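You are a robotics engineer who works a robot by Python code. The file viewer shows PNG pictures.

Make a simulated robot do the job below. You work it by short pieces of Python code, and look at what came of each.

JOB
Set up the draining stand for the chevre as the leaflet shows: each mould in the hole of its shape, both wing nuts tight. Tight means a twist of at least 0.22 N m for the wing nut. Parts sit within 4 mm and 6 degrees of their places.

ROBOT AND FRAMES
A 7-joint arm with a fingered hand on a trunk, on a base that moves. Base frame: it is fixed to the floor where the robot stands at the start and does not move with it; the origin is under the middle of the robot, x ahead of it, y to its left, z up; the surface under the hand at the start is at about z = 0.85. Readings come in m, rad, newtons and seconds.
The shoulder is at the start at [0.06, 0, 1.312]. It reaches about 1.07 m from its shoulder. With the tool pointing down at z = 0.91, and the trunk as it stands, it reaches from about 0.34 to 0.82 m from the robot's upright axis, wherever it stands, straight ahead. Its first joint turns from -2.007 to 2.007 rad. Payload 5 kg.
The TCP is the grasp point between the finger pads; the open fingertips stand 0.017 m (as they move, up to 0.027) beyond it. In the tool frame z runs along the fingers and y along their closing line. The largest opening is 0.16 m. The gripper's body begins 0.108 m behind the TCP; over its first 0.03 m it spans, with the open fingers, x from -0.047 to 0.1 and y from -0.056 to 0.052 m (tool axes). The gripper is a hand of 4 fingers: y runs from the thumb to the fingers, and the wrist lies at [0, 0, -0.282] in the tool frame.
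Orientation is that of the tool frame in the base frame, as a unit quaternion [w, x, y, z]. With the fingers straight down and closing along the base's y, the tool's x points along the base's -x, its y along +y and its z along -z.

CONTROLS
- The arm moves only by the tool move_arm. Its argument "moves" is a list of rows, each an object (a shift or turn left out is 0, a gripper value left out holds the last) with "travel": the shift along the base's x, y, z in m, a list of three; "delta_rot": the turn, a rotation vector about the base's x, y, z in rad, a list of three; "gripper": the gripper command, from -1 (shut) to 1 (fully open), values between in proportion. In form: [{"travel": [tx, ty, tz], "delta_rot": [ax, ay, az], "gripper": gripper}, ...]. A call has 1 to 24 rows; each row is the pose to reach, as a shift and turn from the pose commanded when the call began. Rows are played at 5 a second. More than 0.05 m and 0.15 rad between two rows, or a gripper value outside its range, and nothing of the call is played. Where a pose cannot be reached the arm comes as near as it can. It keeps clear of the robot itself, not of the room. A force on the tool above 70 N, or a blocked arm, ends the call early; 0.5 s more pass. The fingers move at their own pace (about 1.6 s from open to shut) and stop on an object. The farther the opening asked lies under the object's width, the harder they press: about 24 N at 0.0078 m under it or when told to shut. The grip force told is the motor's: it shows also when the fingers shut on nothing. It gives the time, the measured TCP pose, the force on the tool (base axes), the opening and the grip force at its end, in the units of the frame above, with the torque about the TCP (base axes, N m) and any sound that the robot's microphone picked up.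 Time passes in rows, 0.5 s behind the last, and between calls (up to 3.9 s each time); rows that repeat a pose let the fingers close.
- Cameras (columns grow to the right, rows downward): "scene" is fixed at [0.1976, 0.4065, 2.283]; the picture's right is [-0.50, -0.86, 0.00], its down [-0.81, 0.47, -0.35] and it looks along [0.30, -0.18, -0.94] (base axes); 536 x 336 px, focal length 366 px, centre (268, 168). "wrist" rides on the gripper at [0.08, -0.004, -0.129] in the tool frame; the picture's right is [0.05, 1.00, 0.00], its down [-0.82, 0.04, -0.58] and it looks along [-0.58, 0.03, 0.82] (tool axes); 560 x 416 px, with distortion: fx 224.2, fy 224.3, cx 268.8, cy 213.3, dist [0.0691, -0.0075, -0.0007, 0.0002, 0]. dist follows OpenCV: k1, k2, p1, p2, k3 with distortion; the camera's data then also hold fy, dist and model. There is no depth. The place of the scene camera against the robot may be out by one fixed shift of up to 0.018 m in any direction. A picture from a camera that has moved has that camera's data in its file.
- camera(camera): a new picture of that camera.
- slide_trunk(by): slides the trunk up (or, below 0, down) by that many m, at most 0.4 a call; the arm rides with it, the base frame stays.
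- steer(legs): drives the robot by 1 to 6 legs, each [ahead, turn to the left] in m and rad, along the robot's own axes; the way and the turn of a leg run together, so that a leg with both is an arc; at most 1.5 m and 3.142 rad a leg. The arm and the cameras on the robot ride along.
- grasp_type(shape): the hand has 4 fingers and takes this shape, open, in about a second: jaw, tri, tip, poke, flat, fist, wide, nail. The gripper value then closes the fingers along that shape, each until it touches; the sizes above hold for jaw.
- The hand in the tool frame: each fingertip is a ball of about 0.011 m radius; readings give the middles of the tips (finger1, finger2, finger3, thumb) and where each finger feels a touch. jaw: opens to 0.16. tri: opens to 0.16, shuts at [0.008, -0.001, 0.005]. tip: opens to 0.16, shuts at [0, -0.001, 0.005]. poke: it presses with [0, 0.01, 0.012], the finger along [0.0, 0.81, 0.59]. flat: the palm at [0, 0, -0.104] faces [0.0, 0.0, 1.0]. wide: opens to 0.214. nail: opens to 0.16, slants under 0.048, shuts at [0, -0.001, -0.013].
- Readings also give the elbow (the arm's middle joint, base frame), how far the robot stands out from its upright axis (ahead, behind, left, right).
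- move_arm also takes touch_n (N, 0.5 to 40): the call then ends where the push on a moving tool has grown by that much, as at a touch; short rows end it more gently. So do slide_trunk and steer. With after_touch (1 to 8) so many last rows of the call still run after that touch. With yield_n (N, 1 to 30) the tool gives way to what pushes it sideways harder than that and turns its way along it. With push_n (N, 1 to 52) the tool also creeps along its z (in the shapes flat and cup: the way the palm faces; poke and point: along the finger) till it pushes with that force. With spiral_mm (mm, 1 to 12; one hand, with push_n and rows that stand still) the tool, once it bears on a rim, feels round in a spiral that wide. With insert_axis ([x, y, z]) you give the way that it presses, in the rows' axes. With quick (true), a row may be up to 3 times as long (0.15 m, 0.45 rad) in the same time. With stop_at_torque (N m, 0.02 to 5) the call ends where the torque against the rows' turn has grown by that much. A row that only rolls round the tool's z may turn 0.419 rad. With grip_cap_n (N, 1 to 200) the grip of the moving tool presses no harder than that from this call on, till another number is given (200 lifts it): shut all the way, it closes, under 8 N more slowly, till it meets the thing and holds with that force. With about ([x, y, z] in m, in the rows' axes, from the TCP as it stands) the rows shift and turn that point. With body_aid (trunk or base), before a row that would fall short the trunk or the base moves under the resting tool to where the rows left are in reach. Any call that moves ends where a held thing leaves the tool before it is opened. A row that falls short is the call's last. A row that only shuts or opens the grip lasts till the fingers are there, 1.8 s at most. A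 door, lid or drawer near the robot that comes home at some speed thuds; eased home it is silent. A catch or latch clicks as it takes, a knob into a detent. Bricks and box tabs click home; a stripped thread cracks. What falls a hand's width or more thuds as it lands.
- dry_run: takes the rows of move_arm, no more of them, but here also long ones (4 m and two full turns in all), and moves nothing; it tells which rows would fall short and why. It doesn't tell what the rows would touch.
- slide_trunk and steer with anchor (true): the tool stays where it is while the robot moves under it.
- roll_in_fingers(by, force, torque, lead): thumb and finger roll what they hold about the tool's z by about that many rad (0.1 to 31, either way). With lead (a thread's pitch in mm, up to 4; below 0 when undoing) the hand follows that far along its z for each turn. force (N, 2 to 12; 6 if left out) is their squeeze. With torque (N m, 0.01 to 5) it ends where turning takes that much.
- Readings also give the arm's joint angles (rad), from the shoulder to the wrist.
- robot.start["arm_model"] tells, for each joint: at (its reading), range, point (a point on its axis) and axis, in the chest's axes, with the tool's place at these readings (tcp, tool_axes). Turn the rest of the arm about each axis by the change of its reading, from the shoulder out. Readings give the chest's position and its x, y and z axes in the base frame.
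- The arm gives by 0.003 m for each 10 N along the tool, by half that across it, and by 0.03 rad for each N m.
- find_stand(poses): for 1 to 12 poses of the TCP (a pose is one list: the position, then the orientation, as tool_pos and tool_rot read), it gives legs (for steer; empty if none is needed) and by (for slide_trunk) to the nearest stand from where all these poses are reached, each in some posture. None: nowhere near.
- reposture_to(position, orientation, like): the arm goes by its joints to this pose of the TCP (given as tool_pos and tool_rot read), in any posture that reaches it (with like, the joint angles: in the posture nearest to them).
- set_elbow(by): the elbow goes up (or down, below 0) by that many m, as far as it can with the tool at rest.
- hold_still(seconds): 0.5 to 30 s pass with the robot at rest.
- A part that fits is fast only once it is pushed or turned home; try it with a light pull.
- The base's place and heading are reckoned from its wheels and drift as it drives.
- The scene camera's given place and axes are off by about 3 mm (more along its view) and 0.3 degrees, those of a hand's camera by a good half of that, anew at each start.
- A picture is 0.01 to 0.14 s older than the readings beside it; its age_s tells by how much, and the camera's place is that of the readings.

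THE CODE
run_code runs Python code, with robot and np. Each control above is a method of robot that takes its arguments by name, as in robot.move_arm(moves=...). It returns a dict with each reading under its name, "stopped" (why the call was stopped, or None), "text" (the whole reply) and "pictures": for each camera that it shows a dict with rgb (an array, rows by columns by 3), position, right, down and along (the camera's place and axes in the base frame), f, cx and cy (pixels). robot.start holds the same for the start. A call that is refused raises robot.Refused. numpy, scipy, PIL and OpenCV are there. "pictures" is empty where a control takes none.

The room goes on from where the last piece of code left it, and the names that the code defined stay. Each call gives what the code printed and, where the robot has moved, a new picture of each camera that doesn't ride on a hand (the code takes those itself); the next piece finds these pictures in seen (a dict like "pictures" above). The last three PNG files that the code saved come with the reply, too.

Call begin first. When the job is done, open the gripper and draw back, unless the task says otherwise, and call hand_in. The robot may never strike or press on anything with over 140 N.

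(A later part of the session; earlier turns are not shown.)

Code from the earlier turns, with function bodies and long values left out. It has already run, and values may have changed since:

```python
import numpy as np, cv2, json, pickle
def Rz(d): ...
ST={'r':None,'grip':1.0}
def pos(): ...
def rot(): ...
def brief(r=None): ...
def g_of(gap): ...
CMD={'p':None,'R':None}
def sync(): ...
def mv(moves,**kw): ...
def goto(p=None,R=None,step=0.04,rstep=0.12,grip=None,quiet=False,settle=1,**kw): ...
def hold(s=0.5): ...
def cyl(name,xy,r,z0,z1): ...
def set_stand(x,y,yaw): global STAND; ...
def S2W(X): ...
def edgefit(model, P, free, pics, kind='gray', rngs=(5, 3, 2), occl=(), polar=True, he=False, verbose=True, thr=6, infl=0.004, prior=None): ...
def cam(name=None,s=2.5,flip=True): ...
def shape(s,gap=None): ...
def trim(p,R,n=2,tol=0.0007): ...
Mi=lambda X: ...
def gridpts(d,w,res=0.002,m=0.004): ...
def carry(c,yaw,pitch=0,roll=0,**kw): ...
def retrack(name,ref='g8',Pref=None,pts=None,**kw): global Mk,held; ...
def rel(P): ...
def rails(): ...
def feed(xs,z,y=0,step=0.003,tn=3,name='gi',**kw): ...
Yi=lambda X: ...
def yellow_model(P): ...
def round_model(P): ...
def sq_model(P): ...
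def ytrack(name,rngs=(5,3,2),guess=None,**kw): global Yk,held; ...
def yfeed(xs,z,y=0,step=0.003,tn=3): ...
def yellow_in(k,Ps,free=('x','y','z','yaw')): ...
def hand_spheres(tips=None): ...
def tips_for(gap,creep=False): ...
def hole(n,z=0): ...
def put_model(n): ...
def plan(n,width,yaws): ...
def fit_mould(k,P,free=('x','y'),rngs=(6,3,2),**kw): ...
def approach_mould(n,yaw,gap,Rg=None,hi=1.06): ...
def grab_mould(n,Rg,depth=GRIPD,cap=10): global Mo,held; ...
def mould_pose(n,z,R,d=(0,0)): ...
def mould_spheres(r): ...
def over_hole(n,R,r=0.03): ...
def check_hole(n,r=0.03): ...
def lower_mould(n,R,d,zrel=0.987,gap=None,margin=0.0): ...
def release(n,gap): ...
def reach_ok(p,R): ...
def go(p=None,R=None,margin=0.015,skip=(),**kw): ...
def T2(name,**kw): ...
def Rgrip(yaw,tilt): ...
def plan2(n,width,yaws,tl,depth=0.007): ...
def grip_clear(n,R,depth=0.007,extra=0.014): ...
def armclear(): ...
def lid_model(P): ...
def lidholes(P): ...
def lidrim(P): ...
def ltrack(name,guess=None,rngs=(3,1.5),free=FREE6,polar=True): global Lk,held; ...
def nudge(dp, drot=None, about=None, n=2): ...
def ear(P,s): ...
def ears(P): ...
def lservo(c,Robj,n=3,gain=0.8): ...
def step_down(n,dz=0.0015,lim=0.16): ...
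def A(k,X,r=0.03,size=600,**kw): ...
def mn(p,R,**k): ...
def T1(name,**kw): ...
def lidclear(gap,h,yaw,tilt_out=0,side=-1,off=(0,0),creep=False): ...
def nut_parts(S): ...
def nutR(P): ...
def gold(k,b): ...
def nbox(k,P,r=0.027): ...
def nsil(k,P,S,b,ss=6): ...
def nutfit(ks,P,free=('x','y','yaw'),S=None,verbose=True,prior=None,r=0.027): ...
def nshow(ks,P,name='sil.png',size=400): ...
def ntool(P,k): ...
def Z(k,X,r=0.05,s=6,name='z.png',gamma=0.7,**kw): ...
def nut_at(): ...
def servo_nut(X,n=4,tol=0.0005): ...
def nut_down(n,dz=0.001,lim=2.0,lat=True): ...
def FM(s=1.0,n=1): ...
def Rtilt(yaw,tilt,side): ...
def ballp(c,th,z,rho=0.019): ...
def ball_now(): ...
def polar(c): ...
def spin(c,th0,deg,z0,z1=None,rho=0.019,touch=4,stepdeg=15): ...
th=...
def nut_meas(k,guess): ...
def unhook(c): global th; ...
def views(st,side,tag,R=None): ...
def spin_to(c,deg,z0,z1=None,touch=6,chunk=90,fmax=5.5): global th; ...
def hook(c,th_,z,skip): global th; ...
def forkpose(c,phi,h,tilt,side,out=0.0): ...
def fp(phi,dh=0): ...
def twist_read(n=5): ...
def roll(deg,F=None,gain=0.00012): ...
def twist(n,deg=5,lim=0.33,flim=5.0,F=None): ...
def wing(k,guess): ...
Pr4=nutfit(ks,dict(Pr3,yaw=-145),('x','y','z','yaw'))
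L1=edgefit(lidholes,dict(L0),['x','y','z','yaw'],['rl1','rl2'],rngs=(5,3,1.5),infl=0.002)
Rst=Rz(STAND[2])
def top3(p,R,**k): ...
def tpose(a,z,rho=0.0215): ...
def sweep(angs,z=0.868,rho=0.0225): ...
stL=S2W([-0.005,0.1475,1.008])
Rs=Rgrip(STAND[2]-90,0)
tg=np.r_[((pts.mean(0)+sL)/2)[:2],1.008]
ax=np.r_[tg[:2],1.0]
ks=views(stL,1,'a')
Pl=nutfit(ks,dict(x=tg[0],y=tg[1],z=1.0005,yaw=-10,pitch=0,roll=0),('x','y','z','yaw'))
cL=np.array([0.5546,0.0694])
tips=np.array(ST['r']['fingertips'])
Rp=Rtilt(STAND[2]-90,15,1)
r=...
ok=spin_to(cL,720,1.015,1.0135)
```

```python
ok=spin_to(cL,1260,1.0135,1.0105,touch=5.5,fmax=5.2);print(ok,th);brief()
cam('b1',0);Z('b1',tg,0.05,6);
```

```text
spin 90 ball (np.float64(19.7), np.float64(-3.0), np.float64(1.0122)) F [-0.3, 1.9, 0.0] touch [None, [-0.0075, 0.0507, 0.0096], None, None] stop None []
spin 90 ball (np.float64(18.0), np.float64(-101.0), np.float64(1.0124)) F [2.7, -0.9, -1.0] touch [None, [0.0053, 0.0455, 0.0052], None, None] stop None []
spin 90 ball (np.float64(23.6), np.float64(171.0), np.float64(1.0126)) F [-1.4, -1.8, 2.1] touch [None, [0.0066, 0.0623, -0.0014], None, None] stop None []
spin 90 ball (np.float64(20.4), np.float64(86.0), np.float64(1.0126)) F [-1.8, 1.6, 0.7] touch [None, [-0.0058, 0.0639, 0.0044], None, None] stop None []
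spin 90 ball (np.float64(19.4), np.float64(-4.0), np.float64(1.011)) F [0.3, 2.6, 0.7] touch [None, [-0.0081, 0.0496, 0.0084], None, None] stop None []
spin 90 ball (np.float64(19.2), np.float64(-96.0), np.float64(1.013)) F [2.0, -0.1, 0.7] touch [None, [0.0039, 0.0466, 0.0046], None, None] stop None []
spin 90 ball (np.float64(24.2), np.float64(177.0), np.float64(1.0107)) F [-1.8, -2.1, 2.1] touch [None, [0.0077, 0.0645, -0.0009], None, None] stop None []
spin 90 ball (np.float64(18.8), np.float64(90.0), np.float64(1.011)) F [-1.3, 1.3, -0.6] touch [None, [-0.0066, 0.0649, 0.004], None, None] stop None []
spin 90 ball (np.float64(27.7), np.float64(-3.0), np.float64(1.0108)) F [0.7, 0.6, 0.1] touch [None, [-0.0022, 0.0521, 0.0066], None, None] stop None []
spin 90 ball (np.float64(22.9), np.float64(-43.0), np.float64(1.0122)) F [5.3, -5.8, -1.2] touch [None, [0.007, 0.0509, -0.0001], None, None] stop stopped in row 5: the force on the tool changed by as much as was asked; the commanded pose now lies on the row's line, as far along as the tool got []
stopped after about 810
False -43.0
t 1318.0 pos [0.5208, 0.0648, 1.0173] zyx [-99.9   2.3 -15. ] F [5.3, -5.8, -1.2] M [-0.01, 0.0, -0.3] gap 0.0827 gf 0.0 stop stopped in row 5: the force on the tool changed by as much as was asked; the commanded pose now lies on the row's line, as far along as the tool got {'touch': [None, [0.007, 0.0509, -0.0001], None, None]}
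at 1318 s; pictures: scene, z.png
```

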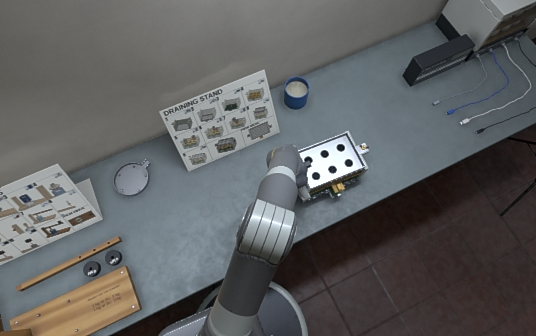

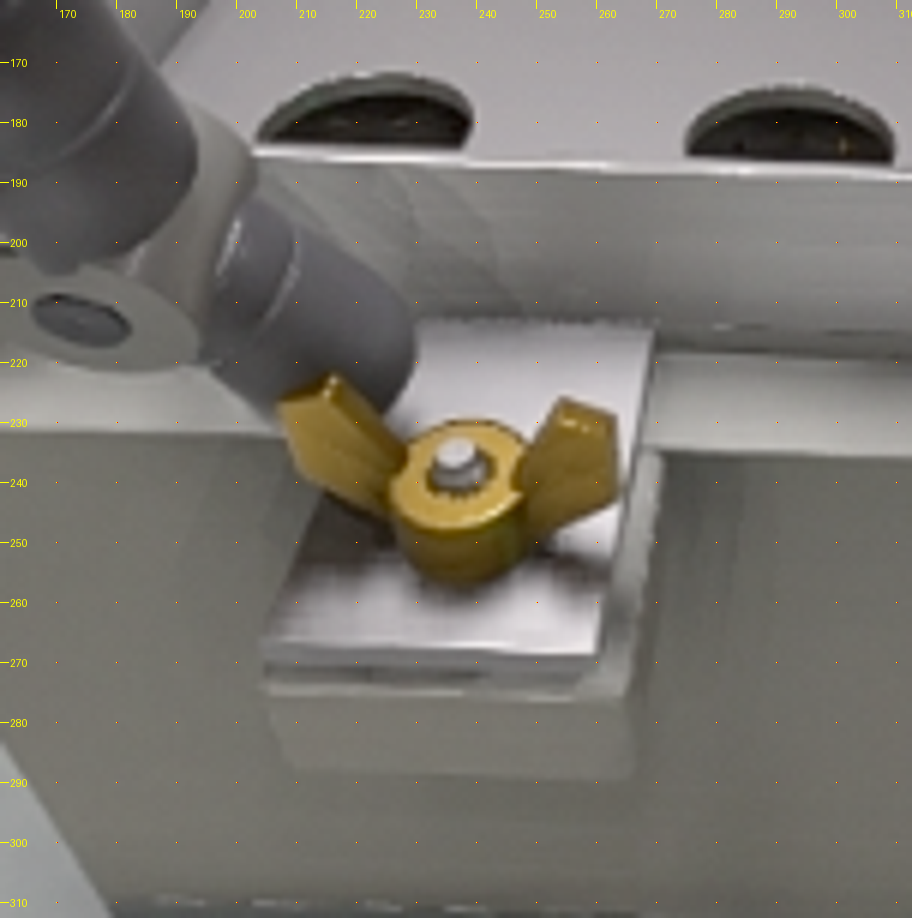

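```python
nudge([0.004,-0.002,0]);brief()
goto(CMD['p']+[0.003,0,0.035],step=0.008,quiet=True,touch_n=4);brief()
ks=views(stL,1,'c')
Pl2=nutfit(ks,dict(Pl,z=0.994,yaw=-25),('x','y','z','yaw'))
nshow(ks,Pl2)
L2=edgefit(lidholes,dict(L1),['x','y','yaw'],ks,rngs=(5,3,1.5),infl=0.002)
L2a=edgefit(lidholes,dict(L1),['x','y','yaw'],['a0','a1','a2'],rngs=(5,3,1.5),infl=0.002)
```

```text
t 1318.9 pos [0.5222, 0.0646, 1.0165] zyx [-99.8   2.4 -14.9] F [2.0, -5.4, -0.2] M [-0.02, -0.02, -0.21] gap 0.0807 gf 0.0 stop None {'touch': [None, [0.0083, 0.0487, -0.0001], None, None]}
t 1320.7 pos [0.5247, 0.0678, 1.052] zyx [-99.8   2.4 -14.9] F [0.4, 0.3, -0.3] M [0.0, -0.01, -0.01] gap 0.0845 gf 0.0 stop None {}
   err [ 0.0031 -0.005   0.0003] 0.002
t 1320.7 pos [0.5247, 0.0678, 1.052] zyx [-99.8   2.4 -14.9] F [0.4, 0.3, -0.3] M [0.0, -0.01, -0.01] gap 0.0845 gf 0.0 stop None {}
t 1321.9 pos [0.5434, 0.0238, 1.0529] zyx [-99.3   0.   -0.2] F [-0.7, 0.4, -0.1] M [0.04, 0.01, 0.01] gap 0.0845 gf 0.1 stop None {}
   err [ 0.0026 -0.0046  0.0001] 0.009
t 1323.4 pos [0.5505, 0.0744, 1.0483] zyx [-99.4   0.1   0.3] F [-0.1, 0.6, 0.5] M [0.01, 0.01, 0.01] gap 0.0845 gf 0.1 stop None {}
   err [ 0.004  -0.0059 -0.0003] 0.01
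t 1324.6 pos [0.5599, 0.1336, 1.0534] zyx [-99.4   0.1  -0.1] F [-0.4, 0.1, 0.2] M [-0.04, -0.01, -0.02] gap 0.0845 gf 0.1 stop None {}
   err [ 0.0049 -0.006  -0.0004] 0.008
{'x': 0.5547, 'y': 0.0686, 'z': 0.9937, 'yaw': -14.5, 'pitch': 0.0, 'roll': 0.0} res 83.4
{'x': 0.5296, 'y': -0.0767, 'yaw': -10.1647} 
   [('c0', 192, 0.17), ('c1', 165, 0.2), ('c2', 107, 0.29)]
{'x': 0.5296, 'y': -0.0767, 'yaw': -10.1829} 
   [('a0', 192, 0.41), ('a1', 175, 0.26), ('a2', 104, 0.16)]
at 1325 s; pictures: scene, sil.png
```

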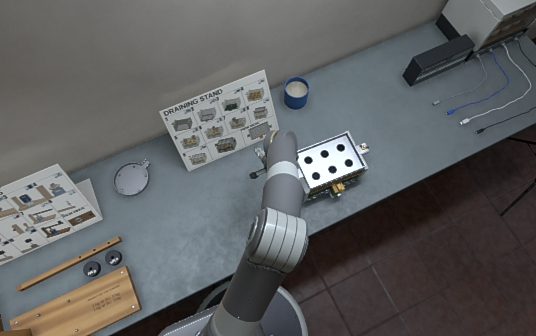

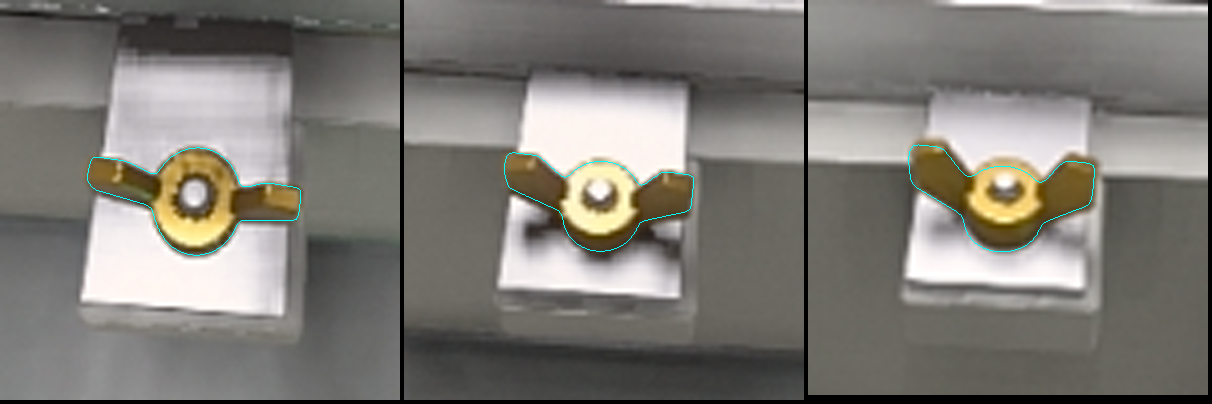

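```python
hold(0.5);sync()
go(stL+Rst.apply([0,0.02,0.07]),Rs,margin=0.008,quiet=True)
mv([{'gripper':g_of(0.015)}]*4,grip_cap_n=200);hold(0.5);tips=np.array(ST['r']['fingertips']);print(tips,ST['r']['finger_gap'])
cL=np.array([0.5547,0.0689])
FK=dict(c=cL,h=0.0185,tilt=12,side=1,out=0.0005)
for phi in (52,40,30,20,10,0,-10,-20,-30,-40):
    p,R=fp(phi);print(phi,top3(p,R,tips=tips,skip=('studL',)),top3(p,R,tips=tips_for(0.017,True),skip=('studL',)))
phi=51
p,R=fp(phi,0.035);go(p,R,margin=0.008,quiet=True);print(trim(p,R,3))
p,R=fp(phi,0.014);go(p,R,margin=0.003,step=0.006,touch_n=3,skip=('studL',),quiet=True);print(trim(p,R,2))
p,R=fp(phi);r=go(p,R,margin=0.001,step=0.004,touch_n=3,skip=('studL',));print(p-pos())
tq0,_=twist_read(6)
cam('g0',0);Z('g0',tg,0.05,7);
```

```text
[[ 0.03    0.1222 -0.0119]
 [ 0.      0.0179  0.0047]
 [-0.0295  0.1253 -0.0149]
 [-0.0006 -0.0199  0.0045]] 0.0141
52 [('lid', 5), ('standearL', 6), ('standL', 11)] [('standearL', 5), ('lid', 5), ('standL', 12)]
40 [('standearL', 6), ('lid', 8), ('standL', 11)] [('standearL', 5), ('lid', 7), ('standL', 12)]
30 [('standearL', 7), ('lid', 10), ('standL', 11)] [('standearL', 6), ('lid', 10), ('standL', 11)]
20 [('standearL', 7), ('standL', 11), ('lid', 13)] [('standearL', 6), ('standL', 12), ('lid', 13)]
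10 [('standearL', 8), ('standL', 12), ('lid', 16)] [('standearL', 7), ('standL', 12), ('lid', 17)]
0 [('standearL', 9), ('standL', 13), ('lid', 20)] [('standearL', 7), ('standL', 14), ('lid', 20)]
-10 [('standearL', 8), ('standL', 15), ('lid', 23)] [('lid', 7), ('standearL', 8), ('standL', 16)]
-20 [('standearL', 7), ('standL', 15), ('lid', 22)] [('lid', 0), ('standearL', 7), ('standL', 14)]
-30 [('standearL', 6), ('standL', 14), ('lid', 18)] [('lid', -5), ('standearL', 7), ('standL', 12)]
-40 [('standearL', 6), ('standL', 13), ('lid', 14)] [('lid', -3), ('standearL', 6), ('standL', 12)]
[-0.0004 -0.0003  0.0001]
[ 0.0001  0.0021 -0.0005]
t 1339.5 pos [0.5563, 0.0702, 1.0159] zyx [-39.    1.9 -11.6] F [0.4, -0.1, 0.3] M [0.03, 0.0, -0.05] gap 0.0146 gf 0.0 stop None {'touch': [None, [0.0012, 0.01, 0.0123], None, None]}
[-0.0007  0.001   0.0018]
phi 50.5 tq 0.000 F [-0.1  0.   0.5] gap 0.0141 gf 0.0 mid [ 1.1 -0.5 16.3] touch [None, [5.0, 15.0, 18.0], None, None] tipx [ 0.  -0.6] spare [122. 125.]
at 1343 s; pictures: scene, z.png
```

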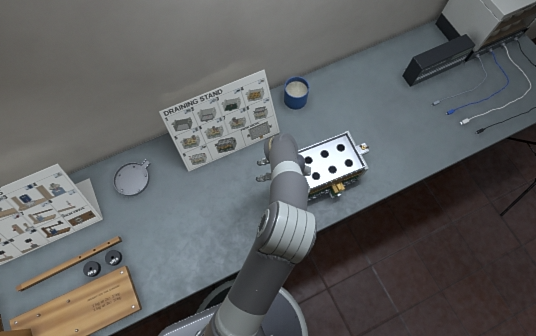

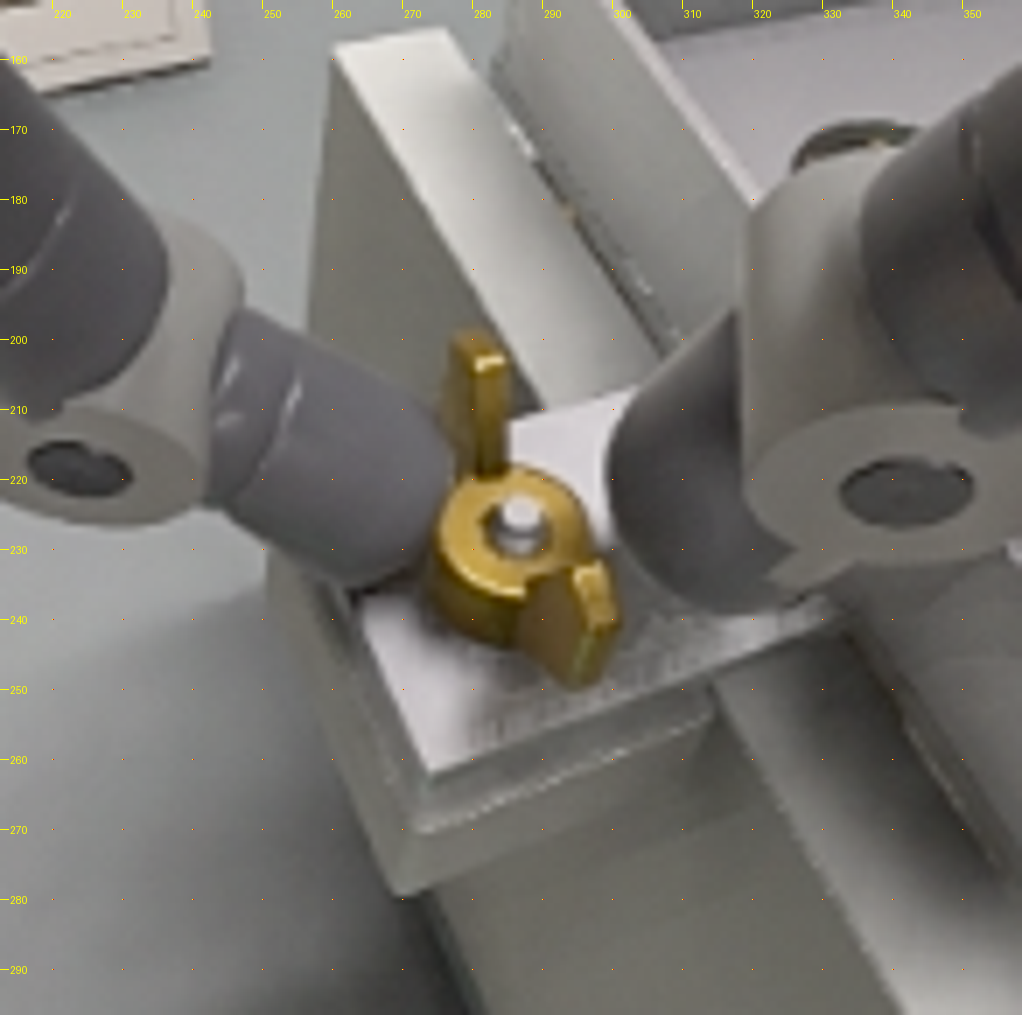

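```python
nudge([-0.0006,0.0005,0.0015])
F=None
def phinow():
    y=rot().apply([0,1,0]);return np.degrees(np.arctan2(y[1],y[0]))
tq=0
for i in range(25):
    tq,F=twist(1,5 if tq<0.18 else 3,F=F)
    if tq>0.33 or np.linalg.norm(F[:2])>5.5 or phinow()<-12: break
twist_read(10)
cam('g1',0);Z('g1',tg,0.05,7);
```

```text
phi 45.8 tq -0.003 F [0.1 0.3 0.1] gap 0.015 gf 0.1 mid [ 0.  -0.2 17.8] touch [] tipx [ 0.3 -0.6] spare [122. 125.]
phi 40.7 tq 0.007 F [0.1 0.3 0. ] gap 0.0155 gf 0.2 mid [-0.4 -0.6 18.7] touch [] tipx [ 0.3 -0.6] spare [122. 125.]
phi 35.7 tq -0.013 F [0.  0.  0.1] gap 0.0155 gf 0.0 mid [-0.8 -0.5 17.4] touch [] tipx [ 0.3 -0.6] spare [122. 125.]
phi 30.7 tq 0.007 F [0.2 0.4 0.1] gap 0.0148 gf 0.1 mid [-0.5 -0.8 17.8] touch [None, [-7.0, 11.0, 8.0], None, None] tipx [-0.1 -0.6] spare [122. 125.]
phi 25.9 tq 0.048 F [-0.1  0.6  0.4] gap 0.0139 gf 0.1 mid [-0.9 -0.9 17.2] touch [None, [-6.0, 12.0, 8.0], None, [8.0, -14.0, 2.0]] tipx [ 0.3 -0.6] spare [122. 125.]
phi 20.6 tq 0.067 F [0.4 1.4 0. ] gap 0.0147 gf 2.4 mid [-0.9 -0.4 17.9] touch [None, [-7.0, 11.0, 8.0], None, [9.0, -12.0, 0.0]] tipx [ 0.4 -0.3] spare [116. 113.]
phi 15.8 tq 0.077 F [0.2 0.5 0.2] gap 0.0157 gf 2.2 mid [-1.4 -0.2 18.3] touch [None, [-6.0, 11.0, 8.0], None, [7.0, -13.0, 1.0]] tipx [0.3 0. ] spare [115. 115.]
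phi 11.0 tq 0.070 F [-0.2  0.4  0.1] gap 0.0156 gf 1.9 mid [-1.3 -0.2 17.8] touch [None, [-7.0, 12.0, 8.0], None, [8.0, -13.0, 2.0]] tipx [ 0.3 -0.1] spare [117. 114.]
phi 6.0 tq 0.100 F [0.3 0.3 0.2] gap 0.0157 gf 1.7 mid [-1.2 -0.8 18.3] touch [None, [-5.0, 11.0, 8.0], None, [8.0, -14.0, 2.0]] tipx [-0.6 -0.6] spare [110. 108.]
phi 1.0 tq 0.090 F [ 0.3  0.4 -0.1] gap 0.0151 gf 1.3 mid [-0.9 -0.3 18. ] touch [None, [-6.0, 12.0, 8.0], None, [7.0, -13.0, 2.0]] tipx [-0.1  0. ] spare [108. 111.]
phi -4.0 tq 0.106 F [ 0.   0.4 -0.1] gap 0.0158 gf 3.4 mid [ 0.7  0.7 17.7] touch [None, [-6.0, 12.0, 8.0], None, [8.0, -14.0, 3.0]] tipx [-0.4  0. ] spare [108. 106.]
phi -8.6 tq 0.138 F [-0.   0.1  0.1] gap 0.0164 gf 4.4 mid [ 0.   1.1 17.8] touch [None, [-6.0, 12.0, 7.0], None, [8.0, -14.0, 3.0]] tipx [-0.4  0.5] spare [105. 105.]
phi -13.6 tq 0.107 F [ 0.6 -0.1  0.8] gap 0.0154 gf 1.4 mid [-0.6 -0.5 16.9] touch [None, [-8.0, 14.0, 8.0], None, [7.0, -13.0, 2.0]] tipx [0.3 0.4] spare [118. 116.]
phi -13.4 tq 0.096 F [0.7 0.2 0.3] gap 0.0149 gf 2.2 mid [-1.4 -0.9 16.8] touch [None, [-6.0, 12.0, 8.0], None, [8.0, -13.0, 3.0]] tipx [-0.4  0.1] spare [110. 113.]
at 1385 s; pictures: scene, z.png
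```

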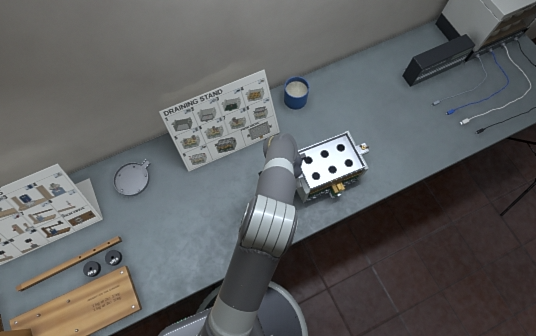

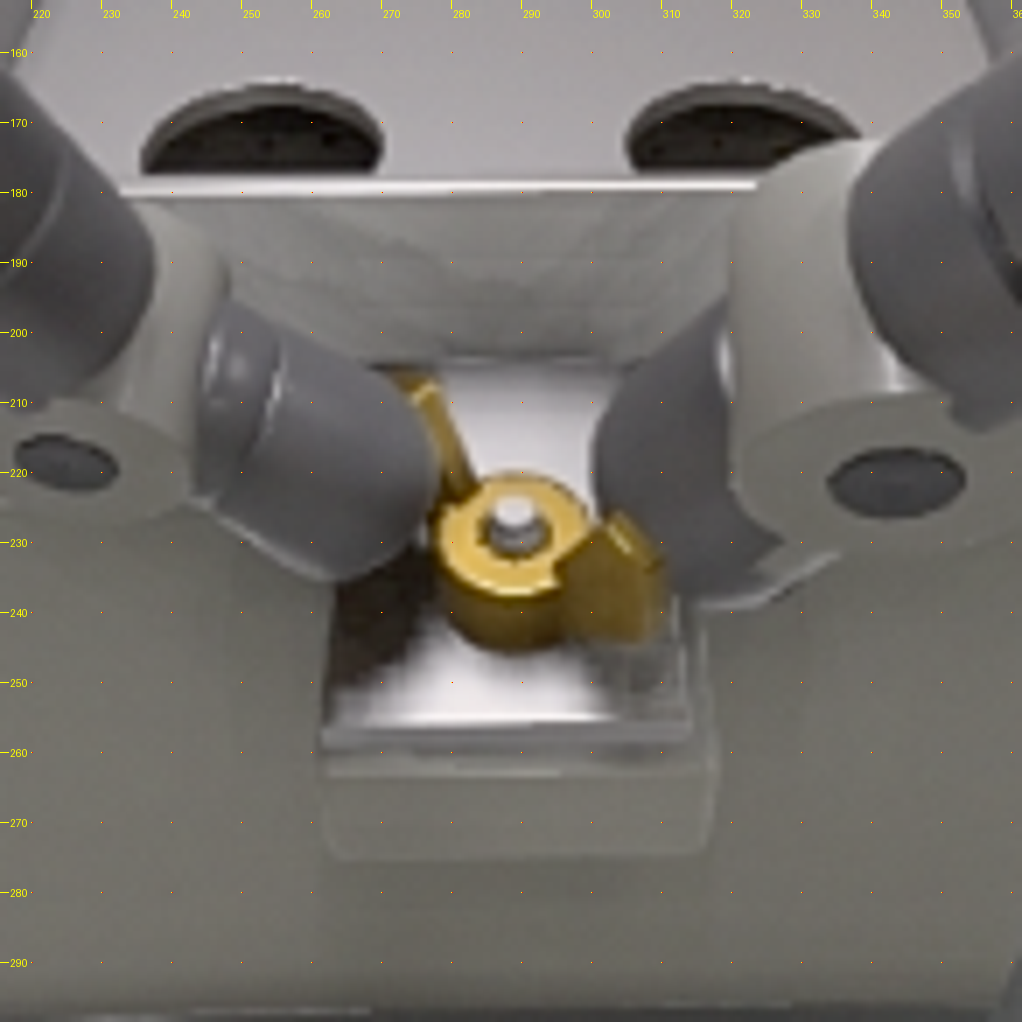

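```python
for i in range(3): roll(-7.5)
twist_read(2)
goto(CMD['p']+[0,0,0.045],step=0.008,touch_n=5);hold(0.5);cam('g2',0)
Q=nutfit(['g2'],dict(Pl2,yaw=-52),('x','y','yaw'));nshow(['g2'],Q)
print(ST['r']['text'])
FK=dict(c=cL,h=0.019,tilt=14,side=1,out=0.001)
def dryseq(poses):
    rows=[];acc=None
    r=robot.dry_run(moves=[{'travel':(p-CMD['p']).tolist(),'delta_rot':rv} for p,rv in poses]);return r['text']
# roll about the tool's z, long way round, as plain long rows
axz=CMD['R'].apply([0,0,1])
for deg in (180,230,270,300):
    print(deg,robot.dry_run(moves=[{'delta_rot':(axz*np.radians(d)).tolist()} for d in np.linspace(deg/10,deg,10)])['text'][:330])
for phi in (190,170,150,130,110,90,70):
    p,R=fp(phi);print(phi,top3(p,R,tips=tips,skip=('studL',)),top3(p,R,tips=tips_for(0.017,True),skip=('studL',)))
```

```text
phi 6.3 tq -0.000 F [0.1 0.  0.1] gap 0.0146 gf 0.1 mid [ 0.1  0.6 17.7] touch [] tipx [0.4 0.1] spare [123. 124.]
t 1390.7 pos [0.5556, 0.0709, 1.061] zyx [-83.1   2.3 -11.9] F [0.3, 0.5, 0.8] M [-0.03, -0.01, 0.01] gap 0.0146 gf 0.1 stop None {}
{'x': 0.5547, 'y': 0.0683, 'z': 0.9937, 'yaw': -54.3, 'pitch': 0.0, 'roll': 0.0} res 93.0
t: 1391.2
tool_pos: [0.5554, 0.071, 1.061]
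tool_rot: [0.054, 0.661, 0.743, -0.091]
force: [-0.6, 0.5, 0.2]
mean force: [-0.08, 0.07, -0.03]
moment: [0.0, 0.03, 0.02]
finger_gap: 0.0146
grasp_force: 0.1
shape: tip
fingertips: [[0.0302, 0.1227, -0.0132], [0.0004, 0.0179, 0.0068], [-0.03, 0.1243, -0.0149], [0.0001, -0.0202, 0.0038]]
joint angles: [0.942, 0.634, 0.339, 1.768, -0.792, 0.833, -0.754]
elbow: [0.3276, 0.3185, 1.588]
trunk travel left (down, up): [-0.907, 0.083]
robot x, y, heading: [0.1411, 0.5589, -0.174]
stands out: [0.635, 0.302, 0.345, 0.435]
chest position: [0.1425, 0.5569, 1.2988]
chest axes: [[0.9854, -0.1704, -0.0001], [0.1704, 0.9854, 0.0001], [0.0, -0.0001, 1.0]]
180 every row is in reach
fingertips at the last pose, as now bent (base frame): [[0.438, 0.031, 1.09], [0.538, 0.067, 1.057], [0.43, 0.09, 1.08], [0.575, 0.072, 1.057]]
230 every row is in reach
fingertips at the last pose, as now bent (base frame): [[0.446, 0.135, 1.067], [0.542, 0.082, 1.054], [0.487, 0.179, 1.058], [0.57, 0.057, 1.061]]
270 every row is in reach
fingertips at the last pose, as now bent (base frame): [[0.512, 0.19, 1.053], [0.553, 0.087, 1.052], [0.571, 0.198, 1.051], [0.558, 0.051, 1.062]]
300 every row is in reach
fingertips at the last pose, as now bent (base frame): [[0.577, 0.196, 1.049], [0.563, 0.086, 1.052], [0.633, 0.173, 1.053], [0.548, 0.052, 1.063]]
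190 [('standearL', 6), ('standL', 15), ('lid', 19)] [('lid', -3), ('standearL', 7), ('standL', 13)]
170 [('standearL', 8), ('standL', 16), ('lid', 25)] [('lid', 8), ('standearL', 9), ('standL', 16)]
150 [('standearL', 8), ('standL', 13), ('lid', 18)] [('standearL', 7), ('standL', 13), ('lid', 17)]
130 [('standearL', 7), ('standL', 12), ('lid', 12)] [('standearL', 6), ('lid', 11), ('standL', 12)]
110 [('standearL', 6), ('lid', 7), ('standL', 12)] [('standearL', 5), ('lid', 6), ('standL', 13)]
90 [('lid', 5), ('standearL', 5), ('standL', 13)] [('lid', 4), ('standearL', 4), ('standL', 14)]
70 [('lid', 5), ('standearL', 5), ('standL', 13)] [('lid', 4), ('standearL', 4), ('standL', 14)]
at 1391 s; pictures: scene, sil.png
```

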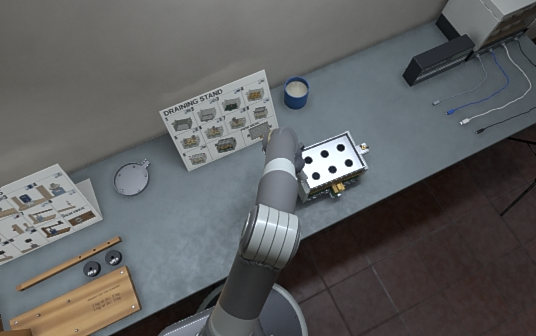

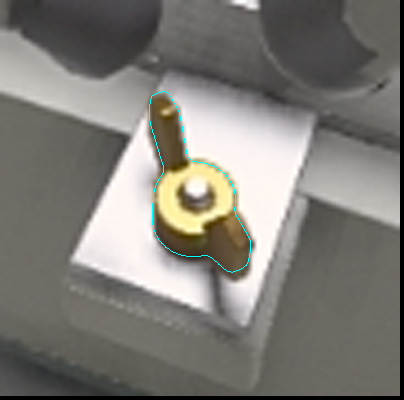

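```python
for phi in (-50,-110,-170):
    p,R=fp(phi,0.05);go(p,R,margin=0.012,quiet=True)
p,R=fp(phi,0.03);go(p,R,margin=0.008,quiet=True);print(trim(p,R,3),ST['r']['joint angles'])
p,R=fp(phi,0.014);go(p,R,margin=0.003,step=0.006,touch_n=3,skip=('studL',),quiet=True);print(trim(p,R,2))
p,R=fp(phi);r=go(p,R,margin=0.001,step=0.004,touch_n=3,skip=('studL',));print(p-pos())
tq,F=twist_read(4)
for i in range(22):
    tq,F=twist(1,5 if tq<0.18 else 3,F=F)
    if tq>0.33 or np.linalg.norm(F[:2])>5.5 or phinow()%360<95: break
twist_read(10);print(ST['r']['joint angles'],ST['r']['elbow'])
cam('g3',0);Z('g3',tg,0.05,7);
```

```text
[0.0004 0.0003 0.0006] [0.403, 0.649, -0.34, 1.796, -0.155, 0.663, 1.953]
[ 0.0006 -0.0003 -0.0006]
t 1406.6 pos [0.5532, 0.0712, 1.0192] zyx [100.3   2.6 -14. ] F [-0.2, 0.1, 0.0] M [-0.01, 0.02, 0.01] gap 0.0146 gf 0.0 stop None {}
[ 0.0009 -0.0003 -0.0008]
phi -170.6 tq -0.013 F [ 0.   0.1 -0.2] gap 0.0146 gf 0.0 mid [-0.9  0.9 19.7] touch [] tipx [0.4 0.1] spare [123. 124.]
phi -175.2 tq 0.005 F [-0.1 -0.1 -0.1] gap 0.0146 gf 0.1 mid [-0.8  0.8 19.5] touch [] tipx [0.4 0.1] spare [123. 124.]
phi 179.8 tq -0.003 F [ 0.2  0.1 -0.2] gap 0.0146 gf 0.0 mid [-0.8  0.9 19.3] touch [] tipx [0.4 0.1] spare [123. 124.]
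phi 174.6 tq 0.019 F [ 0.2  0.4 -0. ] gap 0.0151 gf 0.0 mid [-0.9  0.4 18.4] touch [None, None, None, [9.0, -12.0, 6.0]] tipx [ 0.4 -0.3] spare [123. 124.]
phi 170.3 tq 0.015 F [0.5 1.2 0.4] gap 0.0146 gf 0.1 mid [-0.8  2.2 17.9] touch [None, None, None, [8.0, -12.0, 6.0]] tipx [0.4 0. ] spare [123. 124.]
phi 165.1 tq 0.069 F [ 1.2  2.7 -0.5] gap 0.0149 gf 0.0 mid [ 0.2  2.4 18.4] touch [None, [-8.0, 12.0, 6.0], None, [9.0, -14.0, 6.0]] tipx [0.4 0.3] spare [123. 124.]
phi 160.7 tq 0.159 F [ 2.7  1.8 -0.1] gap 0.0143 gf 0.1 mid [ 0.   2.4 19.3] touch [None, [-7.0, 13.0, 5.0], None, [8.0, -14.0, 6.0]] tipx [0.1 0.1] spare [123. 124.]
phi 155.7 tq 0.148 F [ 2.4  1.6 -0.7] gap 0.0153 gf 0.0 mid [ 0.6  1.8 18.6] touch [None, [-7.0, 13.0, 4.0], None, [8.0, -14.0, 5.0]] tipx [-0.1  0.1] spare [123. 124.]
phi 150.9 tq 0.173 F [1.9 0.2 0.4] gap 0.0142 gf 0.0 mid [ 0.3  2.  18.7] touch [None, [-8.0, 13.0, 4.0], None, [8.0, -14.0, 5.0]] tipx [-0.1  0.3] spare [123. 124.]
phi 146.2 tq 0.169 F [0.9 0.1 0.1] gap 0.014 gf 0.1 mid [ 0.2  1.7 18.5] touch [None, [-6.0, 13.0, 6.0], None, [8.0, -14.0, 5.0]] tipx [0.4 0.3] spare [123. 124.]
phi 141.2 tq 0.218 F [ 0.6 -0.3  0.2] gap 0.0148 gf 0.1 mid [ 0.4  1.9 19.1] touch [None, [-7.0, 14.0, 6.0], None, [8.0, -13.0, 6.0]] tipx [-0.1  0.6] spare [123. 124.]
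phi 138.2 tq 0.202 F [ 0.3 -0.7  0.6] gap 0.0148 gf 0.0 mid [ 1.1  1.5 18.2] touch [None, [-7.0, 13.0, 6.0], None, [8.0, -14.0, 6.0]] tipx [ 0.5 -0.4] spare [123. 124.]
phi 135.4 tq 0.251 F [ 0.5 -0.1  0.2] gap 0.0161 gf 0.0 mid [ 0.3  1.4 19.4] touch [None, [-7.0, 14.0, 5.0], None, [8.0, -14.0, 5.0]] tipx [0.9 0.5] spare [123. 124.]
phi 132.1 tq 0.225 F [ 0.  -0.1  1.2] gap 0.0143 gf 0.2 mid [ 0.2  1.5 19.4] touch [None, [-7.0, 14.0, 6.0], None, [8.0, -14.0, 6.0]] tipx [0.9 0.5] spare [123. 124.]
phi 129.5 tq 0.246 F [-0.1  0.3  0.5] gap 0.0147 gf 0.1 mid [ 1.   1.3 19.5] touch [None, [-7.0, 14.0, 7.0], None, [8.0, -14.0, 7.0]] tipx [ 0.9 -0.3] spare [123. 124.]
phi 126.5 tq 0.274 F [ 1.8 -0.9  0.6] gap 0.0158 gf 0.0 mid [-0.6  0.3 19.7] touch [None, [-7.0, 14.0, 5.0], None, [7.0, -14.0, 6.0]] tipx [ 0.9 -0.3] spare [123. 124.]
phi 123.3 tq 0.274 F [-0.4 -2.2  1. ] gap 0.0132 gf 0.0 mid [-0.7  0.1 19.6] touch [None, [-6.0, 14.0, 7.0], None, [7.0, -14.0, 7.0]] tipx [0.6 0.5] spare [123. 124.]
phi 120.7 tq 0.280 F [-0.1 -1.3  0.3] gap 0.0149 gf 0.1 mid [ 0.7  1.9 20.4] touch [None, [-8.0, 14.0, 6.0], None, [7.0, -13.0, 7.0]] tipx [ 0.3 -0.3] spare [123. 124.]
phi 117.3 tq 0.277 F [ 0.1 -0.5  0.2] gap 0.0156 gf 0.2 mid [ 0.7  1.7 20.4] touch [None, [-8.0, 15.0, 6.0], None, [7.0, -14.0, 7.0]] tipx [ 0.3 -0.3] spare [123. 124.]
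phi 114.5 tq 0.293 F [-0.2 -0.1  0.4] gap 0.016 gf 0.1 mid [ 0.7  1.6 20.4] touch [None, [-6.0, 14.0, 6.0], None, [7.0, -14.0, 7.0]] tipx [ 0.3 -0.3] spare [123. 124.]
phi 111.3 tq 0.316 F [-0.1  0.3  0.7] gap 0.0152 gf 0.0 mid [ 0.6  1.3 20.6] touch [None, [-6.0, 15.0, 6.0], None, [6.0, -14.0, 8.0]] tipx [ 0.6 -0.1] spare [123. 124.]
phi 108.6 tq 0.311 F [ 1.8 -0.9  2.3] gap 0.0148 gf 0.1 mid [ 0.1  1.3 20.5] touch [None, [-7.0, 14.0, 6.0], None, [7.0, -14.0, 7.0]] tipx [0.6 0.7] spare [123. 124.]
phi 105.4 tq 0.332 F [ 0.2 -0.7  1.2] gap 0.0158 gf 0.1 mid [ 0.7  0.9 20.7] touch [None, [-6.0, 15.0, 7.0], None, [8.0, -14.0, 8.0]] tipx [ 0.6 -0.2] spare [123. 124.]
phi 105.4 tq 0.340 F [ 0.3 -0.7  1.2] gap 0.0149 gf 0.1 mid [ 0.9  0.7 20.3] touch [None, [-8.0, 14.0, 7.0], None, [8.0, -14.0, 8.0]] tipx [ 0.3 -0.1] spare [123. 124.]
[0.017, 0.897, -0.876, 1.799, 0.581, 0.763, 2.848] [0.5077, 0.4591, 1.5196]
at 1475 s; pictures: scene, z.png
```

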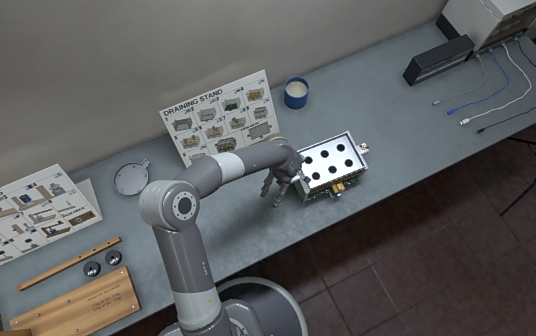

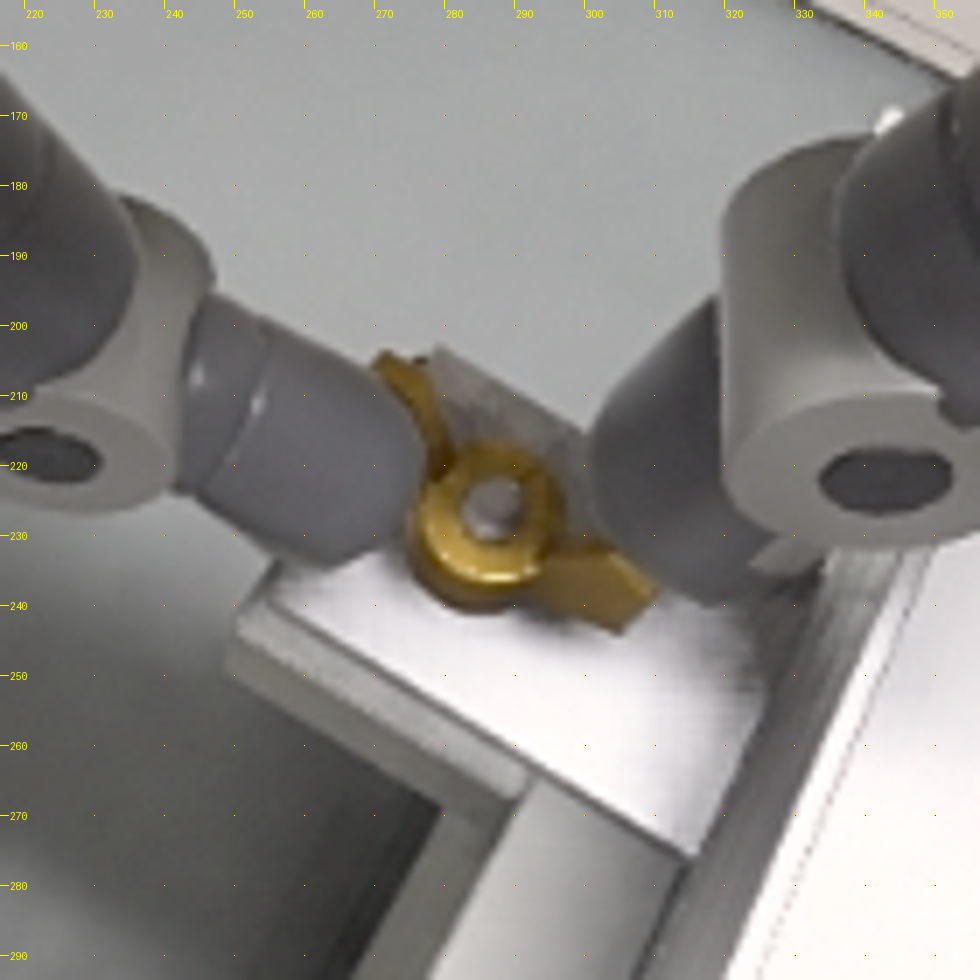

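```python
for i in range(4):
    roll(-6.5);twist_read(3)
goto(CMD['p']+[0,0,0.05],step=0.008,touch_n=5);hold(0.5);sync()
for phi in (180,240,300,350):
    p,R=fp(phi,0.07);go(p,R,margin=0.012,quiet=True)
go(stL+Rst.apply([0,0.02,0.08]),Rs,margin=0.008);print(ST['r']['joint angles'],ST['r']['elbow'])
shape('wide');mv([{'gripper':1}]*3)
ks=views(stL,1,'d')
Pl3=nutfit(ks,dict(Pl2,yaw=-107),('x','y','z','yaw'))
nshow(ks,Pl3)
L3=edgefit(lidholes,dict(L1),['x','y','yaw'],ks,rngs=(5,3,1.5),infl=0.002)
```

```text
phi 111.4 tq 0.091 F [-0.3 -1.1  0.5] gap 0.0156 gf 0.0 mid [ 1.2  1.3 20.4] touch [None, [-7.0, 12.0, 6.0], None, [7.0, -12.0, 6.0]] tipx [-0.3 -0.6] spare [123. 124.]
phi 117.7 tq 0.009 F [0.3 0.3 0.4] gap 0.0152 gf 0.0 mid [ 0.9  1.8 20.4] touch [None, None, None, [8.0, -11.0, 5.0]] tipx [-0.1 -0.5] spare [123. 124.]
phi 124.4 tq 0.009 F [0.2 0.  0.1] gap 0.0161 gf 0.1 mid [ 1.1  0.8 20.2] touch [] tipx [-0.1  0.8] spare [123. 124.]
phi 131.0 tq 0.016 F [0.1 0.1 0.2] gap 0.0161 gf 0.1 mid [ 0.8  0.8 20.7] touch [] tipx [-0.1  0.8] spare [123. 124.]
t 1486.5 pos [0.5547, 0.0721, 1.0677] zyx [ 40.5   2.2 -13.6] F [-0.3, -0.4, 0.0] M [0.05, 0.01, -0.03] gap 0.0161 gf 0.0 stop None {}
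t 1496.9 pos [0.558, 0.0882, 1.0892] zyx [-99.8  -0.4   0.2] F [-0.1, 0.4, 0.9] M [0.02, -0.02, 0.02] gap 0.0159 gf 0.0 stop None {}
[0.829, 0.611, 0.12, 1.658, -0.354, 1.023, -0.953] [0.3429, 0.3344, 1.5912]
{'x': 0.5553, 'y': 0.0697, 'z': 0.9957, 'yaw': -107.7, 'pitch': 0.0, 'roll': 0.0} res 103.4
{'x': 0.5301, 'y': -0.0769, 'yaw': -10.0953} 
   [('d0', 190, 0.76), ('d1', 177, 0.3), ('d2', 118, 0.45)]
at 1507 s; pictures: scene, sil.png
```

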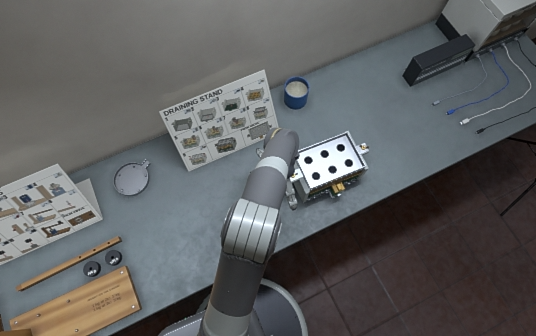

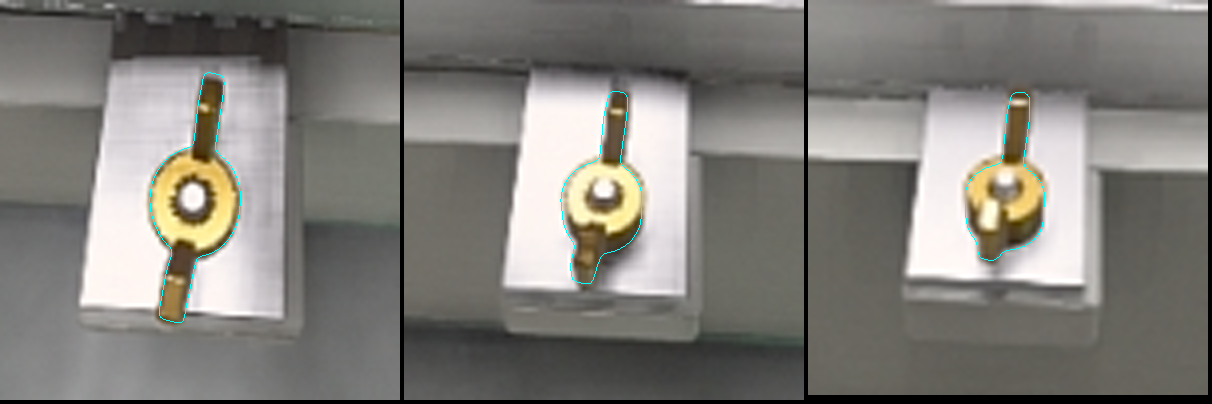

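```python
cyl('nutL',cL,0.019,0.994,1.014)
go(S2W([-0.005,0.05,1.13]),Rs,quiet=True)
go(S2W([-0.005,-0.07,1.13]),Rs,quiet=True);hold(0.5);cam('fin_top',2.5)
Q=nutfit(['fin_top'],dict(Pr4,x=0.5047,y=-0.2214),('x','y','yaw'))
go(S2W([-0.16,0.0,1.14]),Rgrip(-45,0),quiet=True)
Rf=Rgrip(STAND[2],-30)
for p in [S2W([-0.17,0.0,0.97]),S2W([-0.17,0.0,0.93])]: print(mn(p,Rf),reach_ok(p,Rf))
```

```text
{'x': 0.5044, 'y': -0.2216, 'z': 0.9946, 'yaw': -135.0, 'pitch': 0.0, 'roll': 0.0} res 15.6
('standL', 0.0543) (True, 'every row is in reach')
('standL', 0.0542) (True, 'every row is in reach')
at 1518 s; pictures: scene, fin_top.png
```

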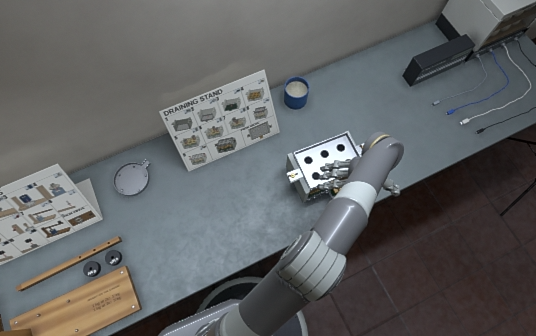

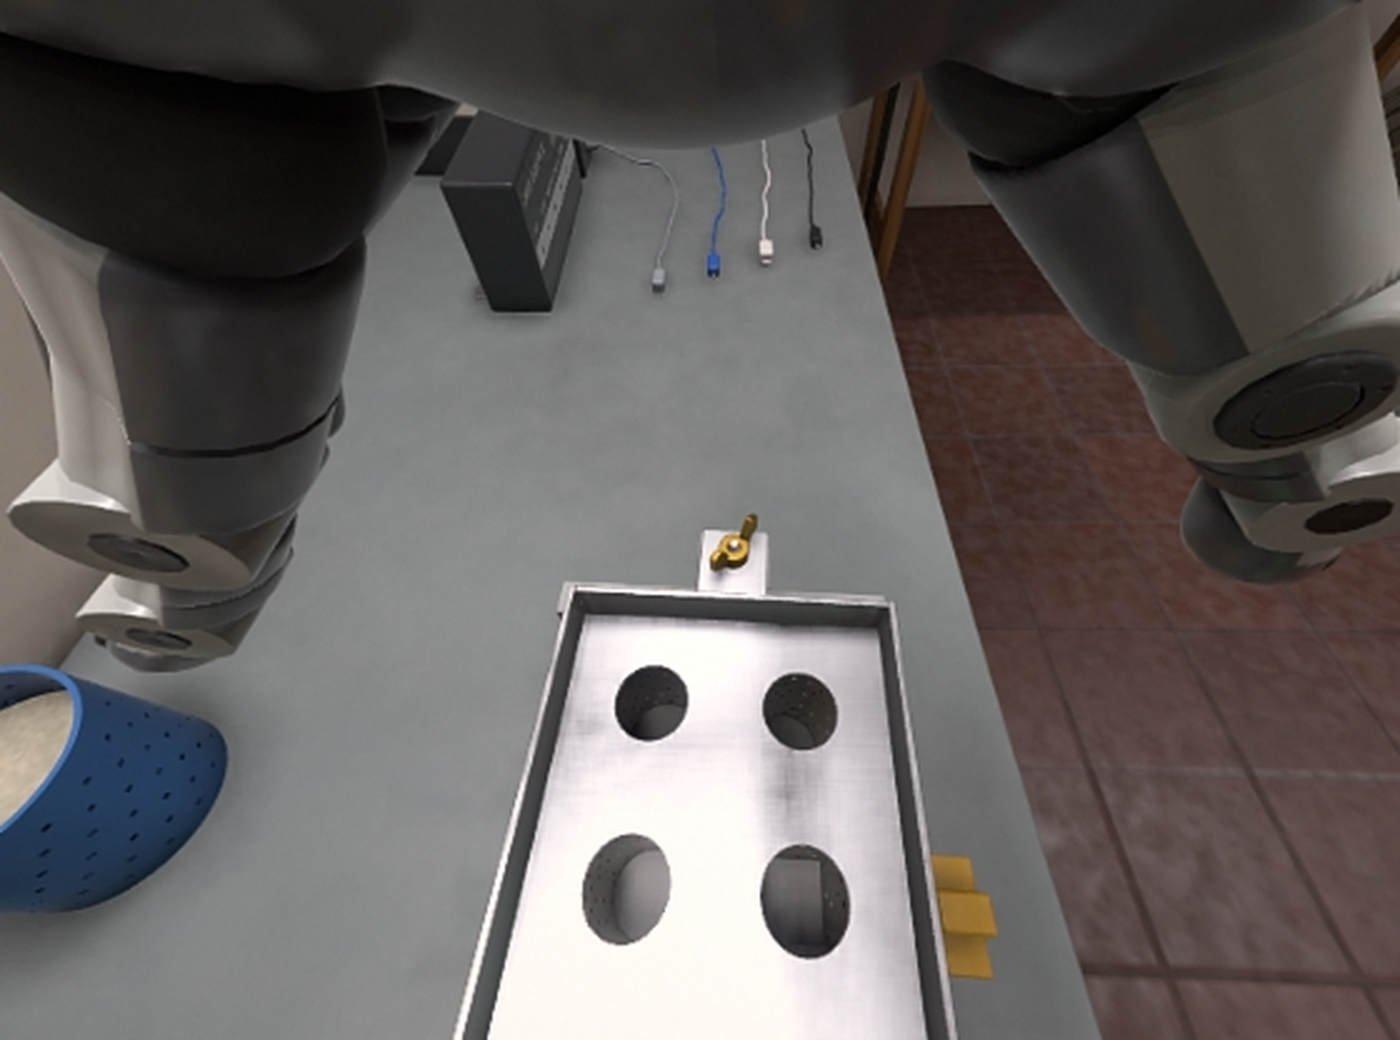

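```python
print(ST['r']['fingertips'],ST['r']['finger_gap'],ST['r']['shape'])
go(S2W([-0.19,0.0,1.10]),Rf,margin=0.03,quiet=True)
go(S2W([-0.19,0.0,0.95]),Rf,margin=0.03);hold(0.5);cam('fin_f1',2.5)
Rf2=Rgrip(STAND[2],-50);p=S2W([-0.19,0.0,0.92]);print(mn(p,Rf2),reach_ok(p,Rf2))
try:
    go(p,Rf2,margin=0.03);hold(0.5);cam('fin_f2',2.5)
except Exception as e: print(e)
print(ST['r']['joint angles'],ST['r']['elbow'])
```

```text
[[0.03, 0.1146, -0.0067], [0.0002, 0.1192, -0.0119], [-0.03, 0.1185, -0.012], [0.0013, -0.1195, -0.0164]] 0.2049 wide
Traceback (most recent call last):
  File "code166", line 2, in <module>
    go(S2W([-0.19,0.0,1.10]),Rf,margin=0.03,quiet=True)
    ~~^^^^^^^^^^^^^^^^^^^^^^^^^^^^^^^^^^^^^^^^^^^^^^^^^
  File "code74", line 11, in go
    if not ok: raise Unsafe(t)
               ^^^^^^^^^^^^^^^
Unsafe: would fall short: row 1 (row 1: joint 1, 7 at its end (1 is at the shoulder); short by 0.003 m and 0.052 rad; another posture of the arm reaches the last pose; with body_aid the robot looks for a place from which the rows are in reach)
at 1520 s; pictures: scene
```

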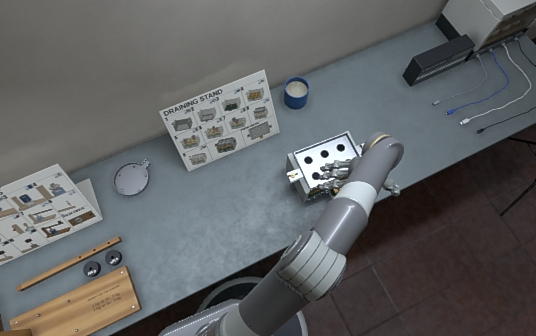

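```python
Rf=Rgrip(-35,-35)
for p in [S2W([-0.20,0.06,1.10]),S2W([-0.20,0.06,0.94])]: print(mn(p,Rf),reach_ok(p,Rf))
go(S2W([-0.20,0.06,1.10]),Rf,margin=0.03,quiet=True)
go(S2W([-0.20,0.06,0.94]),Rf,margin=0.03);hold(0.5);cam('fin_f1',2.5)
print(ST['r']['joint angles'],ST['r']['elbow'])
Z('fin_f1',S2W([-0.07,0,0.92]),0.15,4,gamma=0.7);
```

```text
('lid', 0.1163) (False, 'would fall short: row 1 (row 1: joint 1, 7 at its end (1 is at the shoulder); short by 0.004 m and 0.035 rad; another posture of the arm reaches the last pose; with body_aid the robot looks for a place from which the rows are in reach)')
('standL', 0.0461) (True, 'every row is in reach')
Traceback (most recent call last):
  File "code167", line 3, in <module>
    go(S2W([-0.20,0.06,1.10]),Rf,margin=0.03,quiet=True)
    ~~^^^^^^^^^^^^^^^^^^^^^^^^^^^^^^^^^^^^^^^^^^^^^^^^^^
  File "code74", line 11, in go
    if not ok: raise Unsafe(t)
               ^^^^^^^^^^^^^^^
Unsafe: would fall short: row 1 (row 1: joint 1, 7 at its end (1 is at the shoulder); short by 0.004 m and 0.035 rad; another posture of the arm reaches the last pose; with body_aid the robot looks for a place from which the rows are in reach)
at 1523 s; pictures: scene
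```

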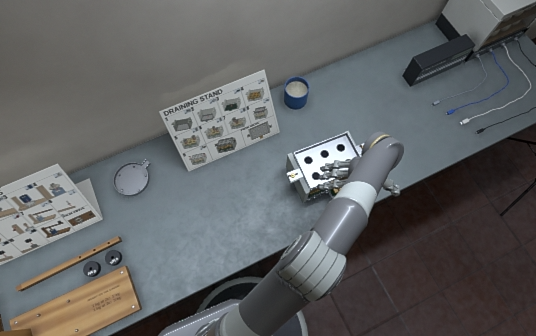

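```python
go(S2W([-0.23,0.06,1.10]),Rgrip(-35,0),margin=0.03,quiet=True)
go(S2W([-0.23,0.06,0.97]),Rgrip(-35,-12),margin=0.03,quiet=True)
go(S2W([-0.205,0.06,0.94]),Rf,margin=0.03);hold(0.5);cam('fin_f1',2.5)
print(ST['r']['joint angles'],ST['r']['elbow'])
Z('fin_f1',S2W([-0.07,0,0.92]),0.15,4,gamma=0.7);
```

```text
t 1530.4 pos [0.3439, 0.0184, 0.9419] zyx [-40.9 -27.9 -21.9] F [0.2, -0.5, 1.1] M [0.03, 0.02, -0.03] gap 0.2049 gf 0.0 stop None {}
[1.953, 0.935, 0.641, 2.107, -0.717, -0.089, -1.963] [0.05, 0.253, 1.5031]
at 1532 s; pictures: scene, fin_f1.png, z.png
```

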